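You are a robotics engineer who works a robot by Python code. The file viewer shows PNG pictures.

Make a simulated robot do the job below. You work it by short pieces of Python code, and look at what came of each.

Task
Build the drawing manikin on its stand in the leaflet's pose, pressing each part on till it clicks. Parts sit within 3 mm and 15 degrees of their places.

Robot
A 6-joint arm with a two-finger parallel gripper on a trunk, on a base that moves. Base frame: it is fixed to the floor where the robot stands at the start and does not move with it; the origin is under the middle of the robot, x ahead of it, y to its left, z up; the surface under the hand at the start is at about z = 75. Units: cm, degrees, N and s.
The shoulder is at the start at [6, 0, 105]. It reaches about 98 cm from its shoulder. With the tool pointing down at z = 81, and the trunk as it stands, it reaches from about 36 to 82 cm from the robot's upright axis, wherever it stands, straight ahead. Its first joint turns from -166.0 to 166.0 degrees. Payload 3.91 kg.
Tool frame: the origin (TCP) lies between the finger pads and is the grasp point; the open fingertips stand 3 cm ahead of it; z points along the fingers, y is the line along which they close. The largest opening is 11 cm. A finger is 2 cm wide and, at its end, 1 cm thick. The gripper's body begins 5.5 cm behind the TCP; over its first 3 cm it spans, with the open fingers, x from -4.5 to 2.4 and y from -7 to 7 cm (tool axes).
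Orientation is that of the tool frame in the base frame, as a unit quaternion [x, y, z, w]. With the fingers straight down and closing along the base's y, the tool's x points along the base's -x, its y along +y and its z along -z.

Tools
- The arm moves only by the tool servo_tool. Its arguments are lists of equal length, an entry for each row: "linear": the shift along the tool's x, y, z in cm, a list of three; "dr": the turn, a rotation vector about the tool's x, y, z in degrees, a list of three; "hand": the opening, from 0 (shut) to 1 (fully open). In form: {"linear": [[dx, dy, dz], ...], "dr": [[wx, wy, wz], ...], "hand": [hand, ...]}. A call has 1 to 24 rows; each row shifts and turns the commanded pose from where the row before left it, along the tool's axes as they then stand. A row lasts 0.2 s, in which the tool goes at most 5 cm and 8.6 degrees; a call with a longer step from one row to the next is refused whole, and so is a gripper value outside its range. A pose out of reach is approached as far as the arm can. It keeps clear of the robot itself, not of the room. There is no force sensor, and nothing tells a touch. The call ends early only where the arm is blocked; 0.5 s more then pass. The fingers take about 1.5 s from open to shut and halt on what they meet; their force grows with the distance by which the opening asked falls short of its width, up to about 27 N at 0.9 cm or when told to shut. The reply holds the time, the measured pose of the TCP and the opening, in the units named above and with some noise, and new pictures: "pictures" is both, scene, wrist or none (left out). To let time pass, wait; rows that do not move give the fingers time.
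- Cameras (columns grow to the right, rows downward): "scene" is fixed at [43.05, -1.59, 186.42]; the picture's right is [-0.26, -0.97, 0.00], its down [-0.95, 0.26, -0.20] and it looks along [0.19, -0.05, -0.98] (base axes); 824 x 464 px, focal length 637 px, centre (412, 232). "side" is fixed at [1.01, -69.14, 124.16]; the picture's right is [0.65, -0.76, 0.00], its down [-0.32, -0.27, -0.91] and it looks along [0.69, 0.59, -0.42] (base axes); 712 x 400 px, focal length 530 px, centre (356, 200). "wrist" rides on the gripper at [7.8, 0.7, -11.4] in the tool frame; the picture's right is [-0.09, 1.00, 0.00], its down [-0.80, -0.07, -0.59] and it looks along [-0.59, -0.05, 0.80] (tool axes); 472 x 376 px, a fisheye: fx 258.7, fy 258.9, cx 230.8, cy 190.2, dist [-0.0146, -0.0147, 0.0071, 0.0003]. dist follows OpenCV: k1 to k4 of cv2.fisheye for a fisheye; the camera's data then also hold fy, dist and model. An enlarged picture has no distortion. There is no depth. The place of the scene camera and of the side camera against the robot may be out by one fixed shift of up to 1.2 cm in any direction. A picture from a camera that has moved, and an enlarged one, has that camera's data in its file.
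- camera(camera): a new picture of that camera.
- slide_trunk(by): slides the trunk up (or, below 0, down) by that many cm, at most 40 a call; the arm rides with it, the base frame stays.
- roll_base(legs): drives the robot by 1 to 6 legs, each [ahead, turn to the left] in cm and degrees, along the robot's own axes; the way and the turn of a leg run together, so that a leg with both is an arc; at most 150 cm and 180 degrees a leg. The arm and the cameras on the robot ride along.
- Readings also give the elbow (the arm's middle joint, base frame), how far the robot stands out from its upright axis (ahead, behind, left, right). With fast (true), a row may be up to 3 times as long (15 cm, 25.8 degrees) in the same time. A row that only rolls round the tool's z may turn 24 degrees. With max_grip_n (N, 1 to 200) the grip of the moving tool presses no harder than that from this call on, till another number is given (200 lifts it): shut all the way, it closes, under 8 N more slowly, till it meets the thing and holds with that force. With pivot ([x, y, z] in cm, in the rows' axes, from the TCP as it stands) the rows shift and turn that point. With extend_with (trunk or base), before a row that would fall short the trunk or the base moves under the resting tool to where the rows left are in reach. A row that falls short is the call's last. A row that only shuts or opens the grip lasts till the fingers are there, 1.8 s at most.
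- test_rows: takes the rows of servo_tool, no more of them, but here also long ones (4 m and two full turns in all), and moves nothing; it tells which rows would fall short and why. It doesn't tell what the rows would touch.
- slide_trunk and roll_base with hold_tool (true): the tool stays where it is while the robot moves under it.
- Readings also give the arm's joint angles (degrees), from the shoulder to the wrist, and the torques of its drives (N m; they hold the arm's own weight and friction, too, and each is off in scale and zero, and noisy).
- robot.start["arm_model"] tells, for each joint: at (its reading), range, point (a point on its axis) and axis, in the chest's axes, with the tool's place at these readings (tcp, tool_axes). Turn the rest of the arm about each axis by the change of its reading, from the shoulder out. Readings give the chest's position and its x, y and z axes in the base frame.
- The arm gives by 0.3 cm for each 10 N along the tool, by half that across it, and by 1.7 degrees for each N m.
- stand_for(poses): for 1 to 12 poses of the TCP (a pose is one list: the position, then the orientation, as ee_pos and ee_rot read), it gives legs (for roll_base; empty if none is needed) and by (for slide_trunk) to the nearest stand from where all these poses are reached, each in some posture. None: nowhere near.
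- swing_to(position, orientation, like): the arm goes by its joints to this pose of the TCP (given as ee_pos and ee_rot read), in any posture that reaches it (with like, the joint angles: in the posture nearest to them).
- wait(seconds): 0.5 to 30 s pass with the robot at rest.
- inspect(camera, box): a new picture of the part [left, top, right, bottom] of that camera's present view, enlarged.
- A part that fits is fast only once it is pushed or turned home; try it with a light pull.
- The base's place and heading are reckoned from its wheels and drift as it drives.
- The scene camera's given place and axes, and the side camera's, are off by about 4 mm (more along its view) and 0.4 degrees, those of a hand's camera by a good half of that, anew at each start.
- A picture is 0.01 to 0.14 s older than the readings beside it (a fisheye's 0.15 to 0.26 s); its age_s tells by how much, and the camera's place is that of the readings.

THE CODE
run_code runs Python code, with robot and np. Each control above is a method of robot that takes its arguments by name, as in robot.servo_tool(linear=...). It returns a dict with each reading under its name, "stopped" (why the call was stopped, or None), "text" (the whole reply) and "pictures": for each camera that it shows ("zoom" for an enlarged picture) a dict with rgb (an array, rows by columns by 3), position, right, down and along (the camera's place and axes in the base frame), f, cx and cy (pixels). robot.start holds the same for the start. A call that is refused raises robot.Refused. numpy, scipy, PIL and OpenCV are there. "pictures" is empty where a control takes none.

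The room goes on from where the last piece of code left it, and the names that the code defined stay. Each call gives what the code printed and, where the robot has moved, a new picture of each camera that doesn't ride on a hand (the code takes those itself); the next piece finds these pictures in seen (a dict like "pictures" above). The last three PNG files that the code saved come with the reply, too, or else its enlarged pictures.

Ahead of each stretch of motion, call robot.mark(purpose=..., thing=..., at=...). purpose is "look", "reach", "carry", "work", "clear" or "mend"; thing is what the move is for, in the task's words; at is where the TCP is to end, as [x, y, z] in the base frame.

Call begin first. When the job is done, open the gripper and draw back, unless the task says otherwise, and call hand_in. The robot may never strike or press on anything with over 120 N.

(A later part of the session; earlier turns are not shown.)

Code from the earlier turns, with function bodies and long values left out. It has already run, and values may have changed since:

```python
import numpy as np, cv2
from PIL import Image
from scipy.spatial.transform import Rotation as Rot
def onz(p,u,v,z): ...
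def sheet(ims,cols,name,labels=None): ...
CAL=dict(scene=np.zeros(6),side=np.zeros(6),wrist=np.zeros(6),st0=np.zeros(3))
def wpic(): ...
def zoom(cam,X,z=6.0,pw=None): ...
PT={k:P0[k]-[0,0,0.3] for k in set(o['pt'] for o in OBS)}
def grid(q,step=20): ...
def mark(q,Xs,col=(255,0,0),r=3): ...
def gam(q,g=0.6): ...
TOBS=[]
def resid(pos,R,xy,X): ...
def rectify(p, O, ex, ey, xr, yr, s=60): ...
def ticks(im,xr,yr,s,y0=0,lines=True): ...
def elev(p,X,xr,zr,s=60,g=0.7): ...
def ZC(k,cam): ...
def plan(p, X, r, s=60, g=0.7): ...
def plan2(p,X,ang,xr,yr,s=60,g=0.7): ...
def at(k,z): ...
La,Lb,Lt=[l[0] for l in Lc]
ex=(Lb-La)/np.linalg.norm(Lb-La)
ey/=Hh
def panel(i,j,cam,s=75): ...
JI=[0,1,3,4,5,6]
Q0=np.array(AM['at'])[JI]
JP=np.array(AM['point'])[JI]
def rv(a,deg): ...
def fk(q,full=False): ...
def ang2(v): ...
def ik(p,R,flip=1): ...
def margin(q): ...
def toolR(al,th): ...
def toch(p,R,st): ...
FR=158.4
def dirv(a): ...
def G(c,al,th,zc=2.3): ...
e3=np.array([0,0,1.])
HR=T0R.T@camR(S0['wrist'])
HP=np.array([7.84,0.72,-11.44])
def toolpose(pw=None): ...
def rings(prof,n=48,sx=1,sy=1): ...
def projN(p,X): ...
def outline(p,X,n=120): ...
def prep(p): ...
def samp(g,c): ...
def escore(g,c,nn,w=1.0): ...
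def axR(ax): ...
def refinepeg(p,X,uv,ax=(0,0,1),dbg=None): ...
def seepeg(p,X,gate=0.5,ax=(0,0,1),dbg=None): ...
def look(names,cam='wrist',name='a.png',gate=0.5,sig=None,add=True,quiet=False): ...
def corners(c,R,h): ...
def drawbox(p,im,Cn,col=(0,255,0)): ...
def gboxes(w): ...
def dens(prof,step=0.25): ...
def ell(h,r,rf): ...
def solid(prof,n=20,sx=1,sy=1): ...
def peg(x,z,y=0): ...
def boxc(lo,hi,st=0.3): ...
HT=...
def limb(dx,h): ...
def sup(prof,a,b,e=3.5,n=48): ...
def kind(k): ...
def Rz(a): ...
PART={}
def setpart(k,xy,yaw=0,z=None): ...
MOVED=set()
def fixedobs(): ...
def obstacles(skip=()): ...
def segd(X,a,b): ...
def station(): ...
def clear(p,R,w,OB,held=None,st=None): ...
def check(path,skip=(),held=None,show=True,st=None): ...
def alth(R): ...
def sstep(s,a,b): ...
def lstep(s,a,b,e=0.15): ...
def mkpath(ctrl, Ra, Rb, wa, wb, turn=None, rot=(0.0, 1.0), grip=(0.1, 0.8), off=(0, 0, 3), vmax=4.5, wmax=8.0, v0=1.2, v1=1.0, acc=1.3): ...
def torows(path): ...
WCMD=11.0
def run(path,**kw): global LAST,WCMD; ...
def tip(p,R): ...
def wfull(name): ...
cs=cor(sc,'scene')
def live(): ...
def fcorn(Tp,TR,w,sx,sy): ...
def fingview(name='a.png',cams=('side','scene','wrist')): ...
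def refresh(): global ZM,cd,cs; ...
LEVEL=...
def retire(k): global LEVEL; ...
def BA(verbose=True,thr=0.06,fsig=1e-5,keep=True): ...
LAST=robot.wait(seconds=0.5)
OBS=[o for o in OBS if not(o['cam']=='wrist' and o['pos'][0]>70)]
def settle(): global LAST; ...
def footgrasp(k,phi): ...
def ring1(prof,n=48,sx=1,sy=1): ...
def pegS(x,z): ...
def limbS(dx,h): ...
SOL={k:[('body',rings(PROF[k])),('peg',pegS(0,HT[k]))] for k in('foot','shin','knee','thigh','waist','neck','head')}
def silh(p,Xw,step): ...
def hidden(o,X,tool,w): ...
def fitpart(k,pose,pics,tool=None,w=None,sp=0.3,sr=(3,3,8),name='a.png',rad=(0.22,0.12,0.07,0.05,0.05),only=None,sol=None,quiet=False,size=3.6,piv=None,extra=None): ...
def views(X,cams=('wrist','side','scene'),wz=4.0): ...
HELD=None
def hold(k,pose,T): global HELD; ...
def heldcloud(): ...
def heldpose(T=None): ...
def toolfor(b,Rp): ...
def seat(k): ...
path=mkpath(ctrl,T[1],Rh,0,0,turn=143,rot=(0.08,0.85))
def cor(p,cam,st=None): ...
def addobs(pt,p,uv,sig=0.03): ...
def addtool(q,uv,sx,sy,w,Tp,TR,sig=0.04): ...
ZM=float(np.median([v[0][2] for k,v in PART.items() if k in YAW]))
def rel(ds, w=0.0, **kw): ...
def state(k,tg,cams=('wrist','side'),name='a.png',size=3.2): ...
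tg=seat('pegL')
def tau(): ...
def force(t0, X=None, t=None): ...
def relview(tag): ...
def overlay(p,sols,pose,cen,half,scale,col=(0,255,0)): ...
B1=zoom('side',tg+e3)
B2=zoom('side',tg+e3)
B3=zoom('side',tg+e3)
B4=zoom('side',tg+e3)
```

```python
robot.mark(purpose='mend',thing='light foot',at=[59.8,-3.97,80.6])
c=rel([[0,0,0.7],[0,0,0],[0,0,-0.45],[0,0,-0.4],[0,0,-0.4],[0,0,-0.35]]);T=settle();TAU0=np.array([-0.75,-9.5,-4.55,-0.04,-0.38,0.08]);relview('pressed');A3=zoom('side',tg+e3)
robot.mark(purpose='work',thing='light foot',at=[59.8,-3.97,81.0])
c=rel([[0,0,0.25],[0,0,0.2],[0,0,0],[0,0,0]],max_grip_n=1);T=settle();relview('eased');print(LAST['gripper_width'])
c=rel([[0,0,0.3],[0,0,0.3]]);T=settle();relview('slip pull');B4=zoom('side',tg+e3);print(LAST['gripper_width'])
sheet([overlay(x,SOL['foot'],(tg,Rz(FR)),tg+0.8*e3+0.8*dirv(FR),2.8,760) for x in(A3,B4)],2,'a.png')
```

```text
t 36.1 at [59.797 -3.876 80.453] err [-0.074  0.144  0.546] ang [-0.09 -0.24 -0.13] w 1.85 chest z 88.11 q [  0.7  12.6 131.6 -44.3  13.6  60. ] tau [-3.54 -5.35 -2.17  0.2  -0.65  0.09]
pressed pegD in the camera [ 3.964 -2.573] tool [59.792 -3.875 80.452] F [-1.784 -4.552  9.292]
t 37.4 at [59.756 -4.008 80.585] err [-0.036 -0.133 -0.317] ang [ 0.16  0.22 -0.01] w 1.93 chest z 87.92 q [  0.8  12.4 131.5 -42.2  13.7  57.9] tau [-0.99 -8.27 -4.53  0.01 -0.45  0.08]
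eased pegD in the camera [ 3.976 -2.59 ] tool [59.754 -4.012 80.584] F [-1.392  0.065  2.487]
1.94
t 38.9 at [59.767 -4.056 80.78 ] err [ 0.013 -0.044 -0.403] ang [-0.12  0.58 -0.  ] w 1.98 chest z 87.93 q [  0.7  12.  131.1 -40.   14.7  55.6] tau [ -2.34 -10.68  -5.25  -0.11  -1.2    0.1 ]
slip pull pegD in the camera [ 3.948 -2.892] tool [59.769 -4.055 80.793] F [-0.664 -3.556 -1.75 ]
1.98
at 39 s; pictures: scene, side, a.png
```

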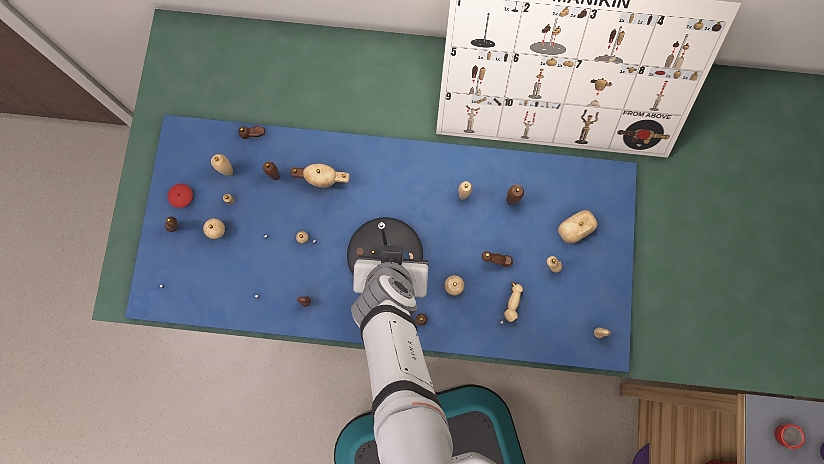

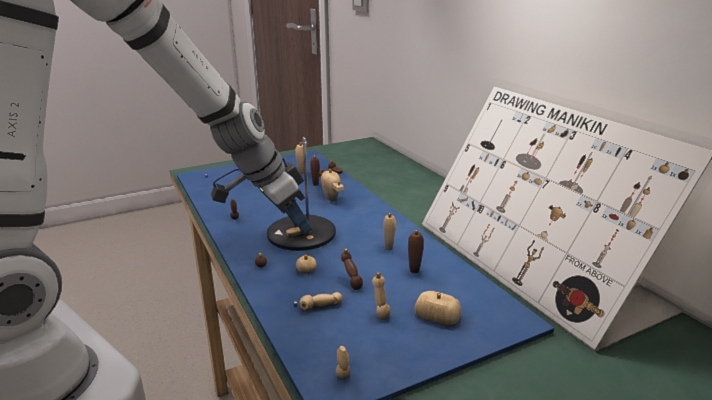

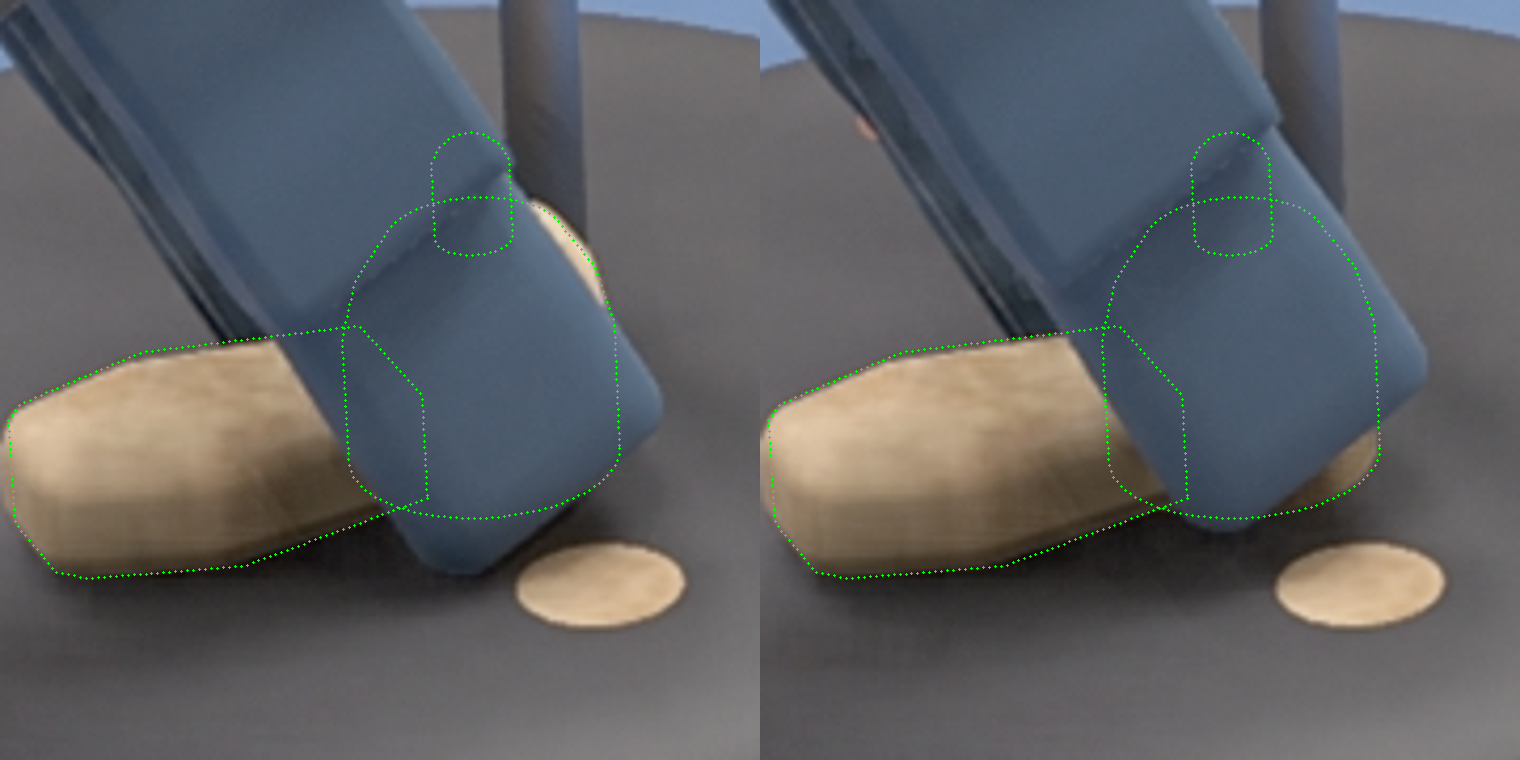

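```python
def placed(k,b,Rp):
    global HELD
    PART[k]=(np.array(b),Rp);HELD=None
placed('footL',tg,Rz(158.2))
g,Rg=footgrasp('footD',-4);g=g+0.1*e3;p,R=toolpose();t0=tip(p,R);print(g,alth(Rg))
pre=g+2.6*e3+0.3*dirv(alth(Rg)[0])
ctrl=[t0,t0-3*R[:,2],t0+[-5,3,8],[60,15,92],[76,20,93],pre+[-1,0,9],pre]
path=mkpath(ctrl,R,Rg,2.7,3.4,turn=alth(Rg)[0]-alth(R)[0],rot=(0.12,0.92),grip=(0.3,0.7));check(path,skip=['footL']);check(path[:5],skip=[k for k in PART if k!='footL']+['rod','stand','pegs'])
check(mkpath([pre,g],Rg,Rg,3.4,3.4))
```

```text
[89.747 15.825 76.722] (np.float64(257.3), np.float64(27.0))
Traceback (most recent call last):
  File "code55", line 8, in <module>
    path=mkpath(ctrl,R,Rg,2.7,3.4,turn=alth(Rg)[0]-alth(R)[0],rot=(0.12,0.92),grip=(0.3,0.7));check(path,skip=['footL']);check(path[:5],skip=[k for k in PART if k!='footL']+['rod','stand','pegs'])
                                                                                              ~~~~~^^^^^^^^^^^^^^^^^^^^^
  File "code26", line 87, in check
    o,q=clear(p,R,w,OB,held,st)
        ~~~~~^^^^^^^^^^^^^^^^^^
  File "code26", line 72, in clear
    q=ik(*toch(p,R,st))
  File "code18", line 19, in ik
    q=np.array([Q0[0]-(az-AZ0),Q0[1]+a1-A1,Q0[2]+e-(A2-A1),0,0,0.])
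                                                    ~~^~~
TypeError: unsupported operand type(s) for -: 'dict' and 'float'
at 39 s; pictures: none, as the robot has not moved
```

```python
KIN=(np.linalg.norm(JP[2]-JP[1]),np.linalg.norm(JP[4]-JP[2]),ang2(JP[2]-JP[1]),ang2(JP[4]-JP[2]),np.degrees(np.arctan2(JP[4][1],JP[4][0]-JP[1][0])))
def ik(p,R,flip=1):
    L1,L2,A1,A2,AZ0=KIN
    w=p-20.5*R[:,2]-JP[1];D=np.linalg.norm(w)
    if D>L1+L2-0.05 or D<5: return None
    az=np.degrees(np.arctan2(w[1],w[0]));b=ang2(w)
    a1=b-np.degrees(np.arccos((L1**2+D**2-L2**2)/(2*L1*D)));e=180-np.degrees(np.arccos((L1**2+L2**2-D**2)/(2*L1*L2)))
    q=np.array([Q0[0]-(az-AZ0),Q0[1]+a1-A1,Q0[2]+e-(A2-A1),0,0,0.])
    _,R0,P,A=fk(q,True)
    f=A[3];n=A[4];m=np.cross(n,f);z=R[:,2]
    q[4]=flip*np.degrees(np.arccos(np.clip(z@f,-1,1)))
    q[3]=np.degrees(np.arctan2(flip*(z@np.cross(f,m)),flip*(z@m)))
    _,R1=fk(q);d=R1.T@R;q[5]=np.degrees(np.arctan2(d[1,0],d[0,0]))
    return q
LEAF=np.array([La+ex*a+ey*b for a in np.arange(0,42.1,1) for b in np.arange(0,30.1,1)])
PINS=[onz(cs,*uv,ZM+0.6)-[0,0,0.6] for uv in[(265.7,236.3),(314.4,241.4),(161.7,286),(256.8,296.3),(502,322.5)]]
def fixedobs():
    m=(PT['pegL']+PT['pegD'])/2;zt=m[2]-0.34;v=PT['pegD']-PT['pegL'];a=np.degrees(np.arctan2(v[1],v[0]));rod=m+1.4*dirv(a-90);rod[2]=zt;c=m+0.25*dirv(a-90);c[2]=zt
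    return {'rod':np.r_[solid([(0,0.3),(17.7,0.3)],10),solid([(16.4,0.5),(16.8,0.5)],14)]+rod,'stand':np.concatenate([rings([(0,r)],int(r*18)+1) for r in np.arange(0.2,6.55,0.35)])+c,'pegs':np.r_[peg(0,-0.34)+PT['pegL'],peg(0,-0.34)+PT['pegD']],'leaflet':LEAF,'pins':np.concatenate([peg(0,0)+x for x in PINS])}
check(path,skip=['footL']);check(path[:5],skip=[k for k in PART if k!='footL']+['rod','stand','pegs'])
check(mkpath([pre,g],Rg,Rg,3.4,3.4))
```

```text
clear: {'tip': (0.22, 'stand', 0), 'finger': (1.35, 'rod', 0), 'body': (1.04, 'rod', 0), 'body2': (2.4, 'rod', 0), 'wrist': (4.79, 'rod', 0)} rows 19
  q min [-16  -2  42 -39  15 -81] max [  1  60 132  27  74  55] end [ -4  60  42  27  71 -81] max step [ 5  9 12  7  7 13]
clear: {'tip': (0.22, 'footL', 0), 'finger': (1.28, 'footL', 0)} rows 4
  q min [-10  -2 130 -39  15  43] max [  1  12 132 -24  30  55] end [-10  -2 130 -24  30  43] max step [5 4 2 4 6 5]
clear: {'tip': (0.29, 'mat', 2), 'finger': (1.41, 'footD', 2), 'body': (1.91, 'shinD', 2), 'body2': (4.02, 'shinD', 2)} rows 2
  q min [ -4  60  42  27  69 -82] max [ -4  61  44  28  71 -81] end [ -4  61  44  28  69 -82] max step [0 1 1 0 1 1]
at 39 s; pictures: none, as the robot has not moved
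```

```python
CMD=[p+[0,0.05,0.1],R];LOG=[]
def run(path,**kw):
    global LAST,WCMD,CMD
    path=[(CMD[0],CMD[1],path[0][2])]+list(path[1:])
    lin,dr,h=torows(path);n=len(lin);parts=int(np.ceil(n/24));cuts=np.linspace(0,n,parts+1).round().astype(int)
    for a,b in zip(cuts[:-1],cuts[1:]):
        r=robot.servo_tool(linear=lin[a:b],dr=dr[a:b],hand=h[a:b],**kw);LAST=r;WCMD=h[b-1]*11;CMD=[path[b][0],path[b][1]]
        if r['stopped']:
            print('STOPPED',r['stopped'],r['text']);CMD=list(toolpose());raise RuntimeError('stopped')
    return r
def settle(free=True,say=True):
    global LAST
    LAST=robot.wait(seconds=0.5);p,R=toolpose();e=p-CMD[0];a=np.degrees(Rot.from_matrix(R@CMD[1].T).as_rotvec())
    if free: LOG.append((CMD[0].copy(),e,a,np.array(LAST['ee_pos'])-CMD[0]))
    if say: print('t',LAST['t'],'at',p,'-cmd',e.round(2),'ee-cmd',(np.array(LAST['ee_pos'])-CMD[0]).round(2),'ang',a.round(2),'w',LAST['gripper_width'],'zt',LAST['chest position'][2],'q',np.array(LAST['joint angles'])[JI])
    return p,R
def rel(ds,w=0.0,**kw):
    path=[(CMD[0],CMD[1],w)]
    for d in ds: path.append((path[-1][0]+np.asarray(d,float),CMD[1],w))
    run(path,**kw)
robot.mark(purpose='clear',thing='light foot',at=path[2][0].round(2).tolist())
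rel([[0,0,0]],2.7,max_grip_n=200)
robot.mark(purpose='reach',thing='dark foot',at=(g-3*Rg[:,2]).round(2).tolist())
run(path);T=settle()
PT['footL']=tg+[0,0,2.15]
look(['footL'],'scene',name=None,add=False);look(['footL'],'side',name=None,add=False)
look(['footD'],'scene',name=None,add=False);look(['footD'],'side',name=None,add=False)
look(live(),add=False);wfull('b.png')
```

```text
t 45.0 at [89.477 14.465 82.557] -cmd [0.1  0.26 0.56] ee-cmd [0.19 0.14 0.31] ang [ 0.27 -0.59  0.35] w 3.36 zt 87.93 q [ -4.   60.4  41.3  27.6  71.6 -81. ]
footL scene d=108 off [-0.025  0.005] vs colour [0.013 0.02 ] 0.69
footL side d=98 off [-0.02  0.01] vs colour [0.009 0.004] 0.54
footD side d=131 off [ 0.011 -0.004] vs colour [-0.001  0.004] 0.39
shinD wrist d=11 off [-0.191  0.164] vs colour [-0.003  0.006] 0.51
shD wrist d=8 off [-0.178  0.16 ] vs colour [-0.011  0.023] 0.48
head wrist d=20 off [-0.214  0.136] vs colour [-0.002  0.01 ] 0.53
neck wrist d=20 off [-0.195  0.141] vs colour [0.002 0.009] 0.55
footD wrist d=18 off [-0.186  0.183] vs colour [0.013 0.016] 0.51
at 45 s; pictures: scene, side, a.png, b.png
```

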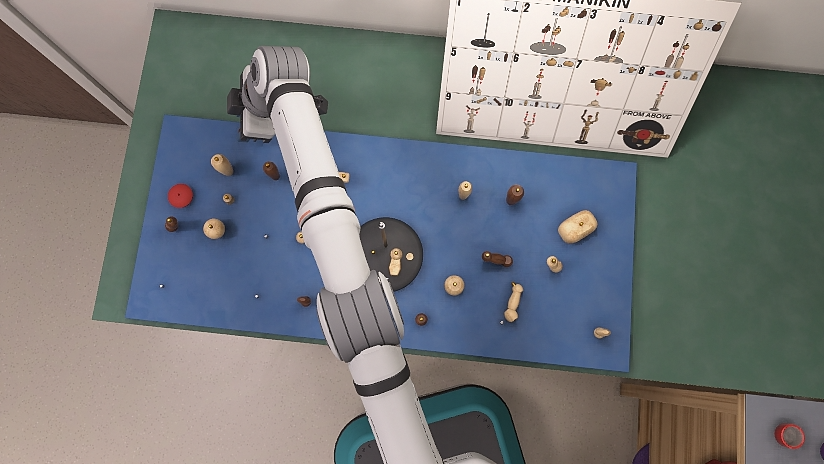

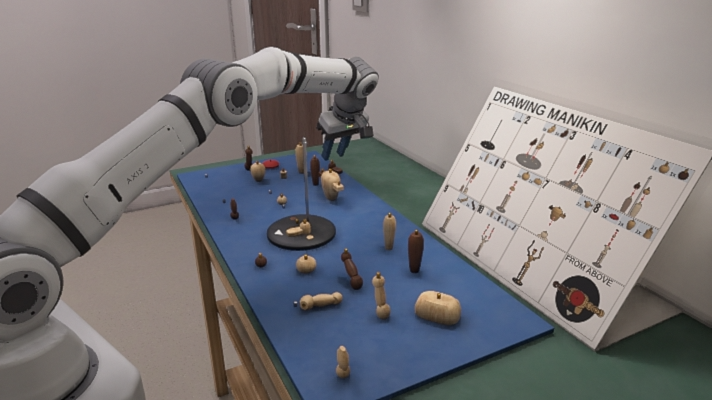

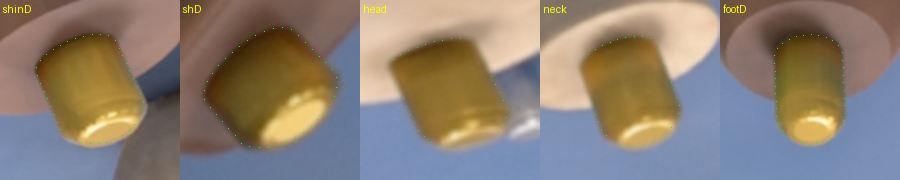

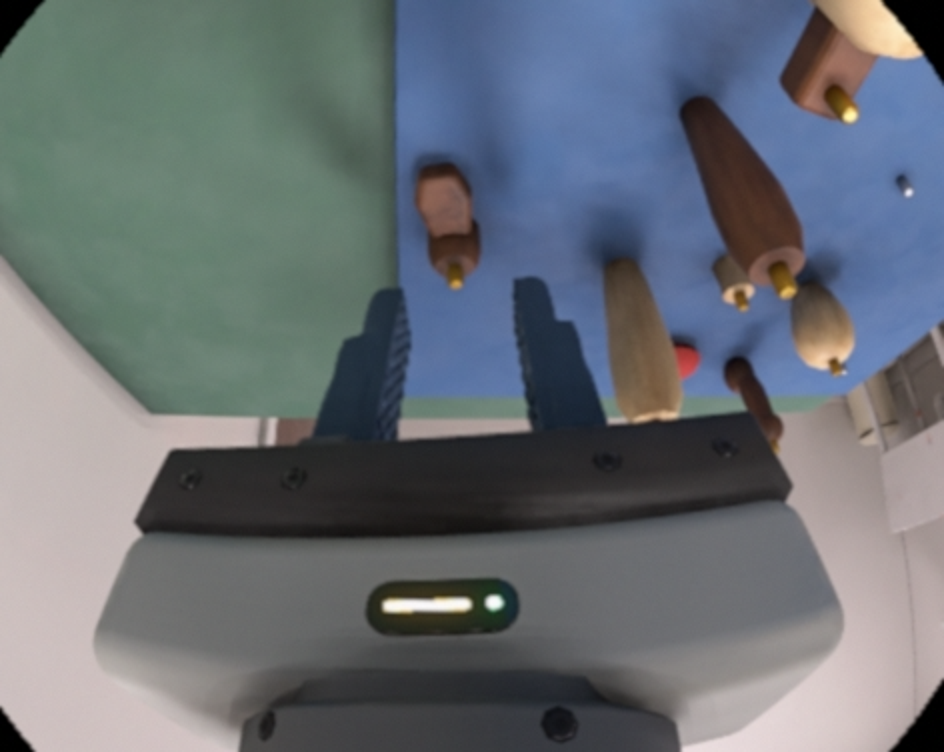

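```python
NOISE={};EEOBS={}
def pid(pos): return tuple(np.round(pos,2))
for o in TOBS: o['id']=pid(o['Tp']+o['TR']@HP)
_cor=cor
def cor(p,cam,st=None):
    q=_cor(p,cam,st)
    if cam=='wrist': q['position']=q['position']+NOISE.get(pid(q['raw'][0]),0)
    return q
def toolpose(pw=None):
    pw=pw or wpic();pos,R=pw['raw'];TR=R@HR.T;return pos-TR@HP+NOISE.get(pid(pos),0),TR
def addtool(q,uv,sx,sy,w,Tp,TR,sig=0.04):
    pos,R=wpic()['raw'];TR=R@HR.T
    f=q['f']/q['fk'];TOBS.append(dict(cam=q['cam'],xy=np.array([(uv[0]-q['cx'])/f,(uv[1]-q['cy'])/f]),pos=q['raw'][0],R=q['raw'][1],st=q['st'],sx=sx,sy=sy,w=w,Tp=pos-TR@HP,TR=TR,sig=sig,id=pid(pos)))
def BA(verbose=True,thr=0.06,fsig=0.008,keep=True):
    names=sorted(set(o['pt'] for o in OBS));ix={n:i for i,n in enumerate(names)}
    ids=sorted(set([pid(o['pos']) for o in OBS if o['cam']=='wrist']+[o['id'] for o in TOBS]));jx={n:i for i,n in enumerate(ids)};m_=len(ids)
    def unpack(v): return dict(scene=v[0:6],side=v[6:12],wrist=v[12:18],st0=v[18:21],fing=v[21:26],fs=v[26:29]),v[29:29+3*m_].reshape(-1,3),v[29+3*m_:].reshape(-1,3)
    PP=np.array([PT[n] for n in names])
    v0=np.r_[CAL['scene'],CAL['side'],CAL['wrist'],CAL['st0'],CAL['fing'],CAL['fs'],np.array([NOISE.get(i,np.zeros(3)) for i in ids]).ravel(),PP.ravel()]
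    AL=OBS+TOBS;n=len(OBS)
    pos=np.array([o['pos'] for o in AL]);RR=np.array([o['R'] for o in AL]);ci=np.array([['scene','side','wrist'].index(o['cam']) for o in AL]);s0=np.array([o['st']==0 for o in AL])
    ni=np.array([jx[pid(o['pos'])] if o['cam']=='wrist' else 0 for o in OBS]+[jx[o['id']] for o in TOBS]);isw=(ci==2)[:,None]
    xy=np.array([o['xy'] for o in AL]);sig=np.array([o['sig'] for o in AL]);pi=np.array([ix[o['pt']] for o in OBS])
    Tp=np.array([o['Tp'] for o in TOBS]);TR=np.array([o['TR'] for o in TOBS]);sx=np.array([o['sx'] for o in TOBS]);sy=np.array([o['sy'] for o in TOBS]);ww=np.array([o['w'] for o in TOBS])
    lv=np.array([(ix[a],ix[b]) for a,b in LEVEL]);nm0=np.array([EEOBS[i]/2 if i in EEOBS else np.zeros(3) for i in ids]);ns=np.array([0.07 if i in EEOBS else 0.1 for i in ids])[:,None]
    def f(v):
        C,N,P=unpack(v);cc=v[:18].reshape(3,6);dR=Rot.from_rotvec(cc[:,3:]).as_matrix()
        d=np.c_[xy/(1+C['fs'][ci])[:,None],np.ones(len(xy))];d/=np.linalg.norm(d,axis=1)[:,None]
        e1=np.c_[d[:,2],0*d[:,0],-d[:,0]];e1/=np.linalg.norm(e1,axis=1)[:,None];e2=np.cross(d,e1)
        R2=RR@dR[ci];p2=pos+np.where(isw,np.einsum('nij,nj->ni',RR,cc[ci,:3])+N[ni],cc[ci,:3])
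        Rz_=Rot.from_rotvec([0,0,C['st0'][2]]).as_matrix();t=np.r_[C['st0'][:2],0];m=s0&(ci==2)
        p2[m]=p2[m]@Rz_.T+t;R2[m]=Rz_@R2[m]
        F=C['fing'];XT=Tp+N[ni[n:]]+np.einsum('nij,nj->ni',TR,np.c_[sx*F[0]+F[3],sy*(ww/2+F[2])+F[4],np.full(len(sx),F[1])]);XT[s0[n:]]=XT[s0[n:]]@Rz_.T+t
        q=np.einsum('nji,nj->ni',R2,np.r_[P[pi],XT]-p2)
        r=np.c_[(q*e1).sum(1),(q*e2).sum(1)]/sig[:,None]
        return np.concatenate([r.ravel(),(C['scene'][:3]-C['side'][:3])/0.8,(C['scene'][:3]+C['side'][:3])/2/1.2,C['scene'][3:]/0.006,C['side'][3:]/0.006,C['wrist'][:3]/[0.2,0.2,0.5],C['wrist'][3:]/0.0035,C['st0']/np.array([0.3,0.3,0.005]),(F-[0.97,3,0.06,0,0])/0.06,C['fs']/fsig,(P[lv[:,0],2]-P[lv[:,1],2])/0.03,((N-nm0)/ns).ravel(),(P-PP).ravel()/30])
    v=v0.copy()
    for it in range(4):
        r=f(v);J=np.stack([(f(v+1e-5*e_)-r)/1e-5 for e_ in np.eye(len(v))],1) if it<2 else J
        W=1/np.sqrt(1+(r/2.5)**2);H=(J.T*W)@J;v=v-np.linalg.solve(H,(J.T*W)@r)
    C,N,P=unpack(v)
    if keep:
        CAL.update({k:x.copy() for k,x in C.items()})
        for nm in names: PT[nm]=P[ix[nm]].copy()
        for i in ids: NOISE[i]=N[jx[i]].copy()
    r=f(v);E=r[:2*len(AL)].reshape(-1,2)*sig[:,None]
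    if verbose:
        for k in('scene','side','wrist'): print(k,C[k][:3],np.degrees(C[k][3:]),'rms',np.sqrt(np.mean(E[:n][ci[:n]==['scene','side','wrist'].index(k)]**2)).round(3))
        print('fing',C['fing'],'fs%',C['fs']*100,'cost',round(r@r/2,1),'pegL',P[ix['pegL']],'noise rms',N.std(0).round(2))
    for i,o in enumerate(AL):
        if np.hypot(*E[i])>thr and (verbose or i>=n-12 and i<n): print('  res',i,o.get('pt','tool'),o['cam'],E[i])
    return E
def locate(names=None,name=None,verbose=False,gate=0.5):
    pw=wpic();pos,R=pw['raw'];TR=R@HR.T;i=pid(pos);EEOBS[i]=np.array(LAST['ee_pos'])-(pos-TR@HP)
    if i not in NOISE: NOISE[i]=EEOBS[i]/2
    o=look(names or live(),name=name,quiet=True,gate=gate)
    if o: BA(verbose);refresh()
    T=toolpose();print('located by',list(o),'shift',NOISE[i].round(2),'ee',EEOBS[i].round(2),'true-cmd',(T[0]-CMD[0]).round(2));return T
look(['footL'],'scene',name=None,quiet=True);look(['footL'],'side',name=None,quiet=True)
T=locate(verbose=True);print({k:v.round(2) for k,v in NOISE.items()});print({k:round(float(v[0][2]),2) for k,v in PART.items()})
```

```text
scene [ 0.213 -0.42  -0.486] [0.052 0.175 0.297] rms 0.008
side [ 0.337 -0.26   0.126] [ 0.062 -0.304  0.009] rms 0.006
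wrist [ 0.042 -0.002 -0.699] [-0.147 -0.101  0.098] rms 0.01
fing [0.962 2.974 0.087 0.07  0.026] fs% [0.591 0.12  0.37 ] cost 15.4 pegL [61.152 -4.446 77.676] noise rms [0.05 0.03 0.05]
located by ['shinD', 'shD', 'head', 'neck', 'footD'] shift [ 0.   -0.06 -0.12] ee [ 0.09 -0.12 -0.25] true-cmd [0.1  0.2  0.45]
{(np.float64(86.1), np.float64(2.69), np.float64(89.1)): array([ 0.  , -0.06, -0.12]), (np.float64(32.67), np.float64(-13.32), np.float64(116.92)): array([-0.01, -0.01,  0.03]), (np.float64(40.66), np.float64(-13.31), np.float64(117.0)): array([-0.  , -0.02,  0.  ]), (np.float64(48.64), np.float64(0.87), np.float64(88.07)): array([-0.04,  0.01, -0.  ]), (np.float64(83.25), np.float64(-8.48), np.float64(85.97)): array([ 0.11, -0.  , -0.06]), (np.float64(89.83), np.float64(-2.26), np.float64(89.65)): array([0.03, 0.02, 0.02])}
{'footD': 75.94, 'shinL': 75.93, 'shinD': 75.94, 'kneeL': 75.94, 'kneeD': 75.93, 'thighL': 75.92, 'thighD': 75.92, 'pelvis': 75.93, 'waist': 75.93, 'chest': 75.94, 'neck': 75.93, 'head': 75.92, 'upD': 75.86, 'foreD': 75.91, 'foreL': 75.91, 'beret': 75.74, 'handD': 75.74, 'handL': 75.74, 'upL': 76.74, 'footL': 77.4}
at 45 s; pictures: 496_zoom.png, 497_zoom.png, 498_zoom.png
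```

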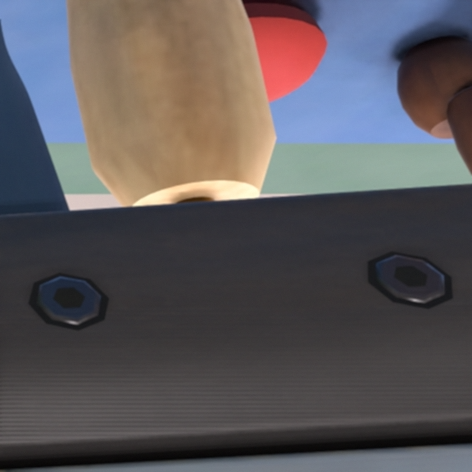

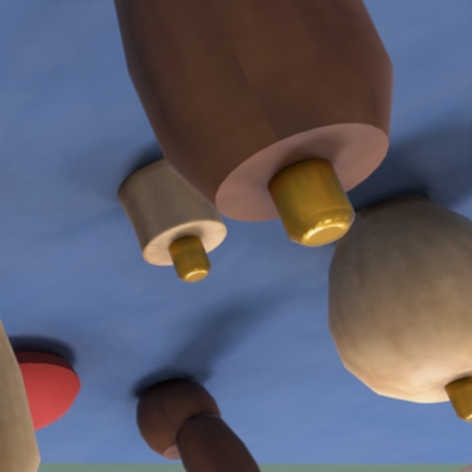

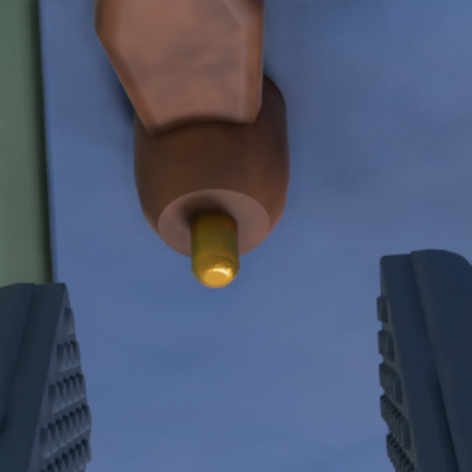

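```python
def anchor(T=None):
    global CMD
    T=T or toolpose();CMD=[T[0].copy(),T[1].copy()]
def blank(name='a.png'): Image.fromarray(wpic()['rgb']).save(name)
anchor(T);ZM=75.93
g,Rg=footgrasp('footD',-4);g=g+0.1*e3;t0=tip(*CMD)
path=mkpath([t0,g+1.3*e3,g],CMD[1],Rg,3.4,3.4,rot=(0,0.6));check(path);path+=[path[-1],(path[-1][0],Rg,0.0)]
run(path);T=settle();b0=PART['footD'];retire('footD');del PT['footD'];MOVED.add('footD')
T=locate();pose=fitpart('footD',b0,views(b0[0]+e3,('wrist','side')),T,size=2.8,sp=0.1,sr=(1.5,1.5,4));hold('footD',pose,T)
```

```text
clear: {'tip': (0.28, 'mat', 2), 'finger': (1.41, 'footD', 2), 'body': (1.94, 'shinD', 2), 'body2': (4.03, 'shinD', 2)} rows 2
  q min [ -4  60  42  27  69 -82] max [ -4  62  43  28  71 -81] end [ -4  62  43  28  69 -82] max step [0 1 1 0 1 1]
t 46.9 at [89.471 14.484 79.191] -cmd [-0.19 -0.11 -0.15] ee-cmd [ 0.02 -0.04 -0.14] ang [-0.05  0.08 -0.05] w 1.87 zt 87.93 q [ -4.2  62.1  42.8  27.7  69.1 -81.6]
located by ['shinD', 'shD', 'head', 'neck'] shift [0.08 0.05 0.04] ee [0.21 0.07 0.01] true-cmd [-0.11 -0.06 -0.11]
footD fit base [89.875 16.057 75.966] shift [-0.111  0.036  0.022] turn [ 0.1 -0.5 -0.2] tilt [-0.5 -0.1] yaw -98.9 sd [0.03 0.06 0.04] [0.9 1.  0.9] med|e| 0.017
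in hand [0.091 0.014 3.61 ]
at 47 s; pictures: scene, side, a.png
```

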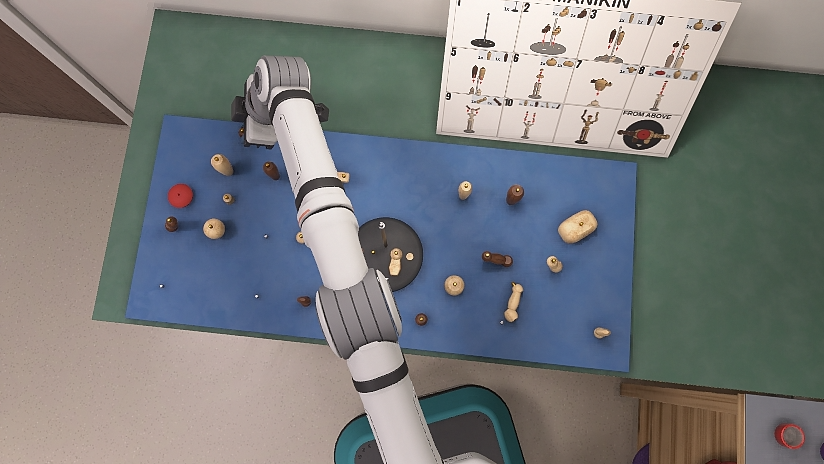

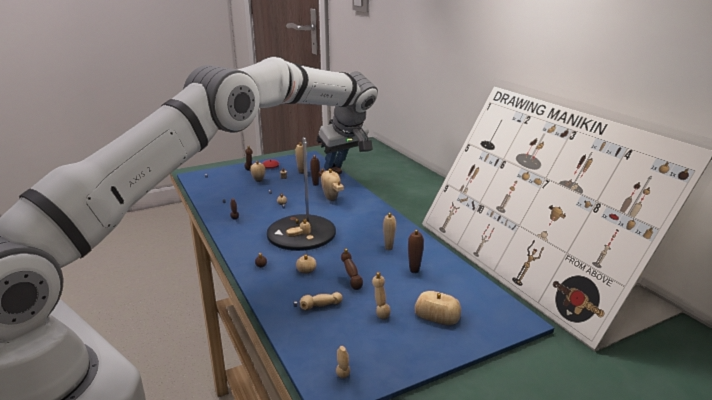

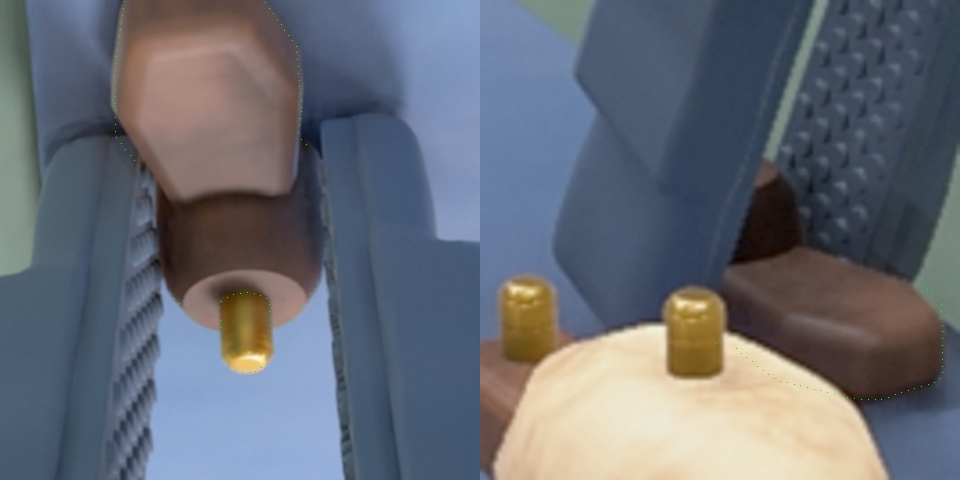

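```python
def blend(T,f=0.5):
    global CMD
    CMD=[CMD[0]+f*(T[0]-CMD[0]),Rot.from_rotvec(f*Rot.from_matrix(T[1]@CMD[1].T).as_rotvec()).as_matrix()@CMD[1]]
def wpath(path,w): return [(a,b,w) for a,b,c in path]
def turnof(Ra,Rb): return (alth(Rb)[0]-alth(Ra)[0]+180)%360-180
blend(T)
tg=seat('pegD');ph,Rh=toolfor(tg+1.5*e3,Rz(FR));t1=tip(ph,Rh);t0=tip(*CMD)
ctrl=[t0,t0+[0,0,7],t0+[-6,2,16],[62,16,92],t1+[-6,5,8],t1+[-1.0,0.4,2.5],t1]
path=mkpath(ctrl,CMD[1],Rh,0,0,turn=turnof(CMD[1],Rh),rot=(0.08,0.85));bb=check(wpath(path,1.87)[2:],held=heldcloud())
pf,_=toolfor(tg,Rz(FR));check([(pf,Rh,1.85),(pf,Rh,2.7)])
assert min(v[0] for v in bb.values())>0.3
robot.mark(purpose='carry',thing='dark foot',at=pf.round(2).tolist())
run(path);T=settle();T=locate();TAU0=tau();tg=seat('pegD')
pose=state('footD',tg)
```

```text
clear: {'tip': (0.54, 'rod', 17), 'finger': (1.58, 'rod', 17), 'body': (1.24, 'rod', 17), 'body2': (2.59, 'rod', 17), 'held': (0.97, 'pegs', 17)} rows 17
  q min [-20   1  42 -39  21 -79] max [ -4  59 128  27  73  65] end [ -5  12 128 -39  21  65] max step [ 5  8 10  7  6 15]
clear: {'tip': (0.13, 'stand', 0), 'finger': (1.08, 'footL', 1), 'body': (1.24, 'rod', 1), 'body2': (2.59, 'rod', 1), 'wrist': (4.97, 'rod', 1)} rows 1
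  q min [ -5  14 128 -43  19  70] max [ -5  14 128 -43  19  70] end [ -5  14 128 -43  19  70] max step [0 0 0 0 0 0]
t 51.8 at [61.089  0.029 82.069] -cmd [-0.12  0.14 -0.02] ee-cmd [ 0.03  0.05 -0.09] ang [-0.07  0.08 -0.11] w 1.87 zt 87.93 q [ -5.7  12.6 127.4 -39.4  20.9  66.2]
located by ['kneeL', 'upD', 'kneeD', 'thighL', 'waist', 'neck', 'footL'] shift [ 0.08 -0.01 -0.03] ee [ 0.15 -0.09 -0.07] true-cmd [-0.04  0.13 -0.05]
hand says [-0.044  0.135  1.438]
footD fit base [62.526 -0.573 78.794] shift [-0.047  0.033  0.019] turn [-0.2 -0.6 -0.1] tilt [-0.5  0.3] yaw 158.2 sd [0.02 0.02 0.02] [1.2 0.8 0.9] med|e| 0.013
part  says [-0.091  0.168  1.457]
at 52 s; pictures: scene, side, a.png
```

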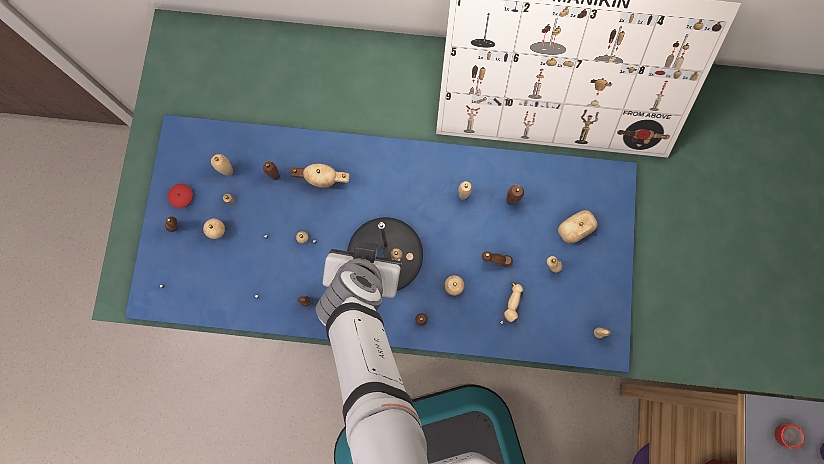

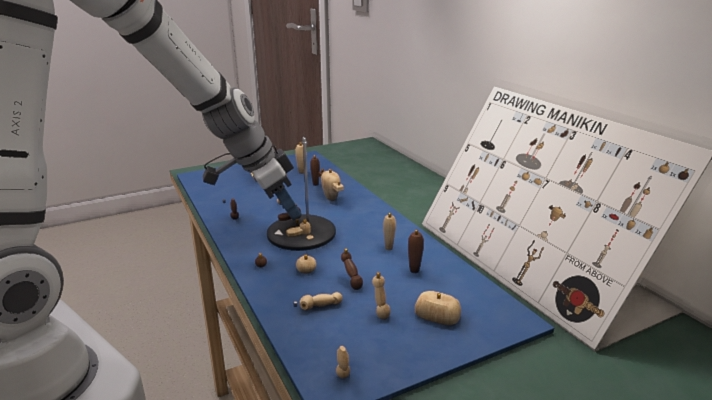

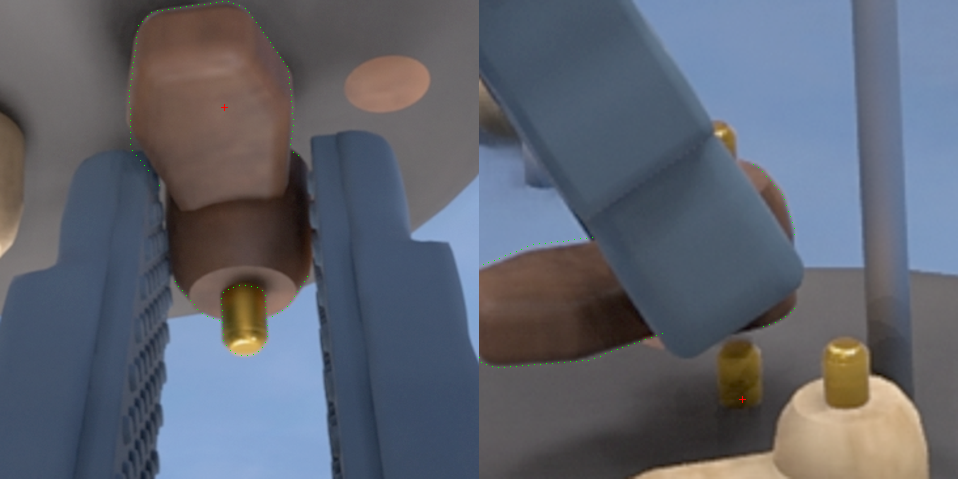

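```python
def enter(k,tg,pose,h=0.3,f=0.85,cams=('wrist','side'),size=3.2,w=0.0,names=None):
    T=toolpose();hold(k,pose,T);d=tg+h*e3-pose[0];d[:2]*=f
    n=max(2,int(np.ceil((-d[2]-0.35)/0.4)));rel([[d[0],d[1],-0.35]]+[[0,0,(d[2]+0.35)/n]]*n,w)
    T=settle(False);T=locate(names);print('F',force(TAU0).round(1));return state(k,tg,cams,size=size)
pose=enter('footD',tg,pose)
```

```text
in hand [0.133 0.024 3.567]
t 53.5 at [61.134 -0.128 80.998] -cmd [-0.15  0.12  0.06] ee-cmd [ 0.03  0.09 -0.02] ang [ 0.06 -0.09 -0.07] w 1.87 zt 87.93 q [ -5.3  13.8 128.  -42.1  19.2  68.8]
located by ['kneeL', 'upD', 'kneeD', 'waist', 'footL'] shift [ 0.09 -0.05 -0.01] ee [ 0.18 -0.03 -0.08] true-cmd [-0.06  0.07  0.05]
F [ 1.6  3.2 -1. ]
hand says [-0.024 -0.024  0.405]
footD fit base [62.545 -0.748 77.781] shift [-0.048  0.018  0.039] turn [ 0.1  0.2 -0.1] tilt [-0.5  0.1] yaw 158.1 sd [0.03 0.02 0.03] [1.2 0.9 1. ] med|e| 0.011
part  says [-0.072 -0.006  0.444]
at 53 s; pictures: scene, side, a.png
```

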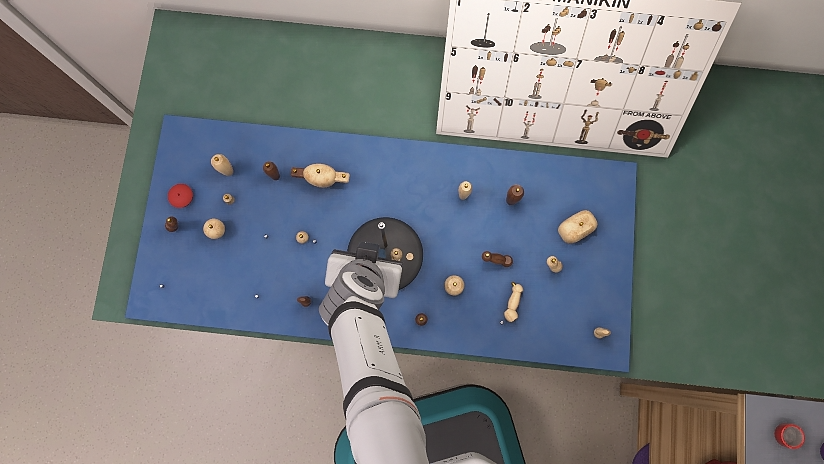

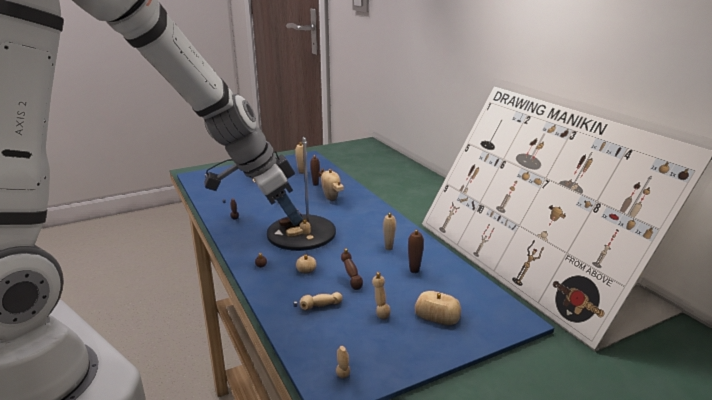

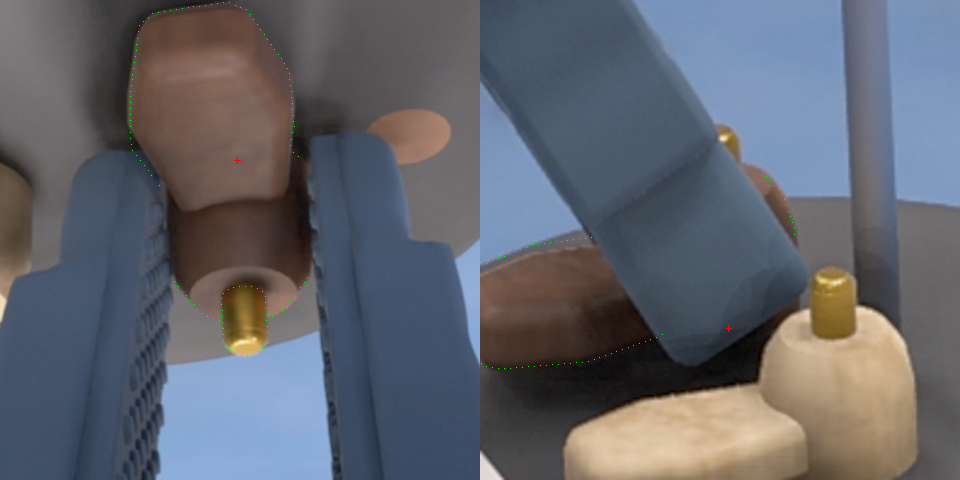

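```python
def press(k,tg,h,over=0.55,lat=(0,0),cams=('wrist','side'),names=None,size=3.2,name='b.png'):
    d=h+over;n=max(2,int(np.ceil(d/0.35)));rel([[lat[0]/n,lat[1]/n,-d/n]]*n)
    T=settle(False);T=locate(names);F=force(TAU0);print('pressed F',F.round(1));return state(k,tg,cams,name=name,size=size),F
def slippull(k,tg,Rp,back,up=0.55,cams=('wrist','side'),names=None,size=3.2,lat=(0,0),grip=1):
    rel([[lat[0],lat[1],back*0.6],[0,0,back*0.4]]);rel([[0,0,0],[0,0,0],[0,0,up/2],[0,0,up/2]],max_grip_n=grip)
    T=settle(False);T=locate(names);print('pull F',force(TAU0).round(1),'hand says',(heldpose(T)[0]-tg).round(2))
    pose=fitpart(k,(tg,Rp),views(tg+0.5*e3,cams),T,size=size,extra=[tg],sp=0.15,sr=(1.5,1.5,4));print('part says',(pose[0]-tg).round(2));return pose
robot.mark(purpose='work',thing='dark foot',at=pf.round(2).tolist())
pose,F=press('footD',tg,0.41,lat=(0.02,0.05))
if abs(pose[0][2]-tg[2])<0.1 and F[2]>7: pose=slippull('footD',tg,Rz(FR),0.45)
```

```text
t 54.8 at [61.125 -0.133 80.561] -cmd [-0.18  0.07  0.59] ee-cmd [-0.01  0.09  0.49] ang [-0.4  -0.5  -0.02] w 1.87 zt 87.94 q [ -5.6  14.3 128.4 -46.4  18.6  73.3]
located by ['kneeL', 'upD', 'kneeD', 'waist', 'footL'] shift [0.08 0.03 0.  ] ee [ 0.16  0.02 -0.09] true-cmd [-0.09  0.1   0.59]
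pressed F [ 3.2 -1.5  8.7]
hand says [-0.013  0.024 -0.001]
footD fit base [62.581 -0.716 77.372] shift [-0.023  0.002  0.036] turn [-0.4 -0.1  0.2] tilt [-1.2  1. ] yaw 158.5 sd [0.03 0.02 0.03] [1.2 0.9 0.9] med|e| 0.012
part  says [-0.036  0.025  0.035]
t 57.0 at [61.094 -0.282 80.972] -cmd [-0.21 -0.08 -0.  ] ee-cmd [-0.15  0.15 -0.11] ang [-0.2   0.24  0.02] w 1.95 zt 87.93 q [ -5.5  14.  127.9 -42.3  19.6  68.9]
located by ['kneeL', 'upD', 'kneeD', 'waist', 'footL'] shift [ 0.1   0.15 -0.09] ee [ 0.06  0.23 -0.1 ] true-cmd [-0.11  0.07 -0.09]
pull F [ 2.   3.2 -3.5] hand says [-0.07  0.01  0.3 ]
footD fit base [62.593 -0.717 77.357] shift [-0.025  0.024  0.021] turn [-0.1 -0.5  0.6] tilt [-0.5  0.1] yaw 159.0 sd [0.03 0.02 0.03] [0.9 0.8 0.8] med|e| 0.015
part says [-0.02  0.02  0.02]
at 57 s; pictures: scene, side, b.png, a.png
```

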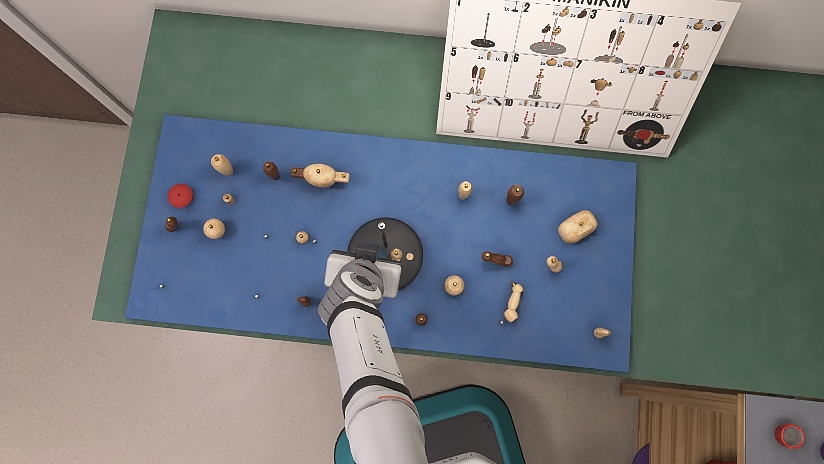

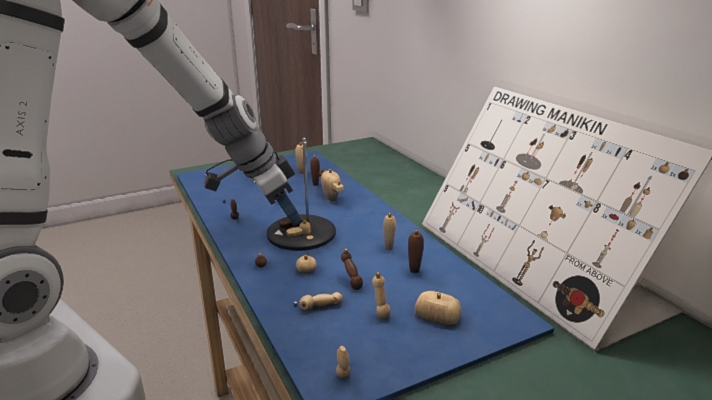

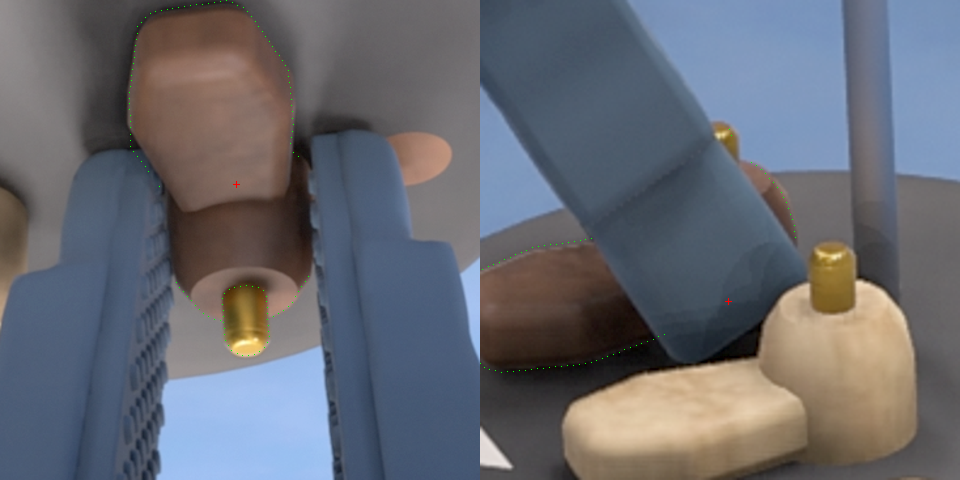

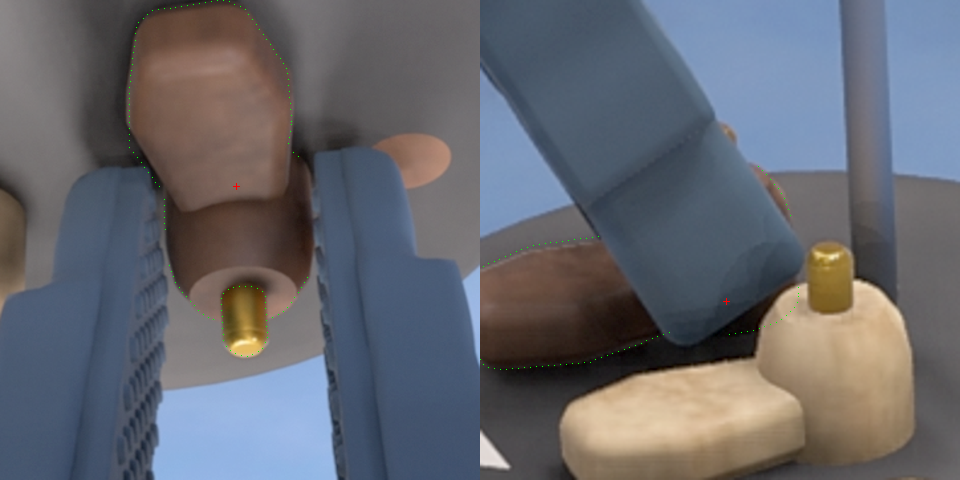

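```python
TOP={}
def done(k,tg,Rp,pegs=None):
    placed(k,tg,Rp)
    for n,(x,z) in (pegs if pegs is not None else {k:(0,HT[kind(k)])}).items(): PT[n]=tg+Rp@[x,0,z+0.34]
def approach(k,g,Rg,pre,wrel,wopen,via,back=3.0,rot=(0.12,0.9),turn=None,last=None,prev=None,up=5.0):
    t0=tip(*CMD);ctrl=[t0,t0-back*CMD[1][:,2]]+[np.array(v,float) for v in via]+[pre+(up*e3 if last is None else last),pre]
    path=mkpath(ctrl,CMD[1],Rg,wrel,wopen,turn=turnof(CMD[1],Rg) if turn is None else turn,rot=rot,grip=(0.25,0.7))
    b=check(path,skip=[prev]);print('  from',prev,{t:round(v[0],2) for t,v in check(path,skip=[n for n in list(PART)+list(fixedobs()) if n!=prev],show=False).items() if v[0]<3})
    check(mkpath([pre,g],Rg,Rg,wopen,wopen));return path
def grasp(k,al,th,h,zc=2.0,dx=0):
    b,Rp=PART[k];R=toolR(al,th);return b+Rp@[dx,0,h]+(3-zc)*R[:,2],R
done('footD',tg,Rz(158.6))
g,Rg=grasp('shinD',135,25,4.9);pre=g+3.6*e3
path=approach('shinD',g,Rg,pre,2.6,3.6,[[59,5,87],[70,13,92]],prev='footD')
b,Rp=PART['shinD'];Rpl=toolR(125,25);pp=seat('footD')+4.9*e3-2*Rpl[:,2];check([(pp,Rpl,2.2),(pp,Rpl,3.0)])
```

```text
clear: {'tip': (0.42, 'rod', 0), 'finger': (1.32, 'footL', 0), 'body': (1.1, 'rod', 0), 'body2': (2.46, 'rod', 0), 'wrist': (4.83, 'rod', 0)} rows 11
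  q min [-20   6  76 -42  19  63] max [ -5  38 128 -26  59  76] end [-18  38  76 -27  56  76] max step [4 7 9 4 8 4]
  from footD {'tip': 0.26, 'finger': 1.45}
clear: {'tip': (0.35, 'chest', 3), 'finger': (0.96, 'shinD', 3), 'body': (3.93, 'thighL', 3)} rows 3
  q min [-18  38  76 -28  52  76] max [-18  40  79 -27  56  79] end [-18  40  79 -28  52  79] max step [0 1 1 1 2 1]
clear: {'tip': (0.66, 'rod', 0), 'finger': (1.62, 'rod', 0), 'body': (1.07, 'rod', 0), 'body2': (2.37, 'rod', 0)} rows 1
  q min [ -9  14 117 -34  43  88] max [ -9  14 117 -34  43  88] end [ -9  14 117 -34  43  88] max step [0 0 0 0 0 0]
at 57 s; pictures: none, as the robot has not moved
```

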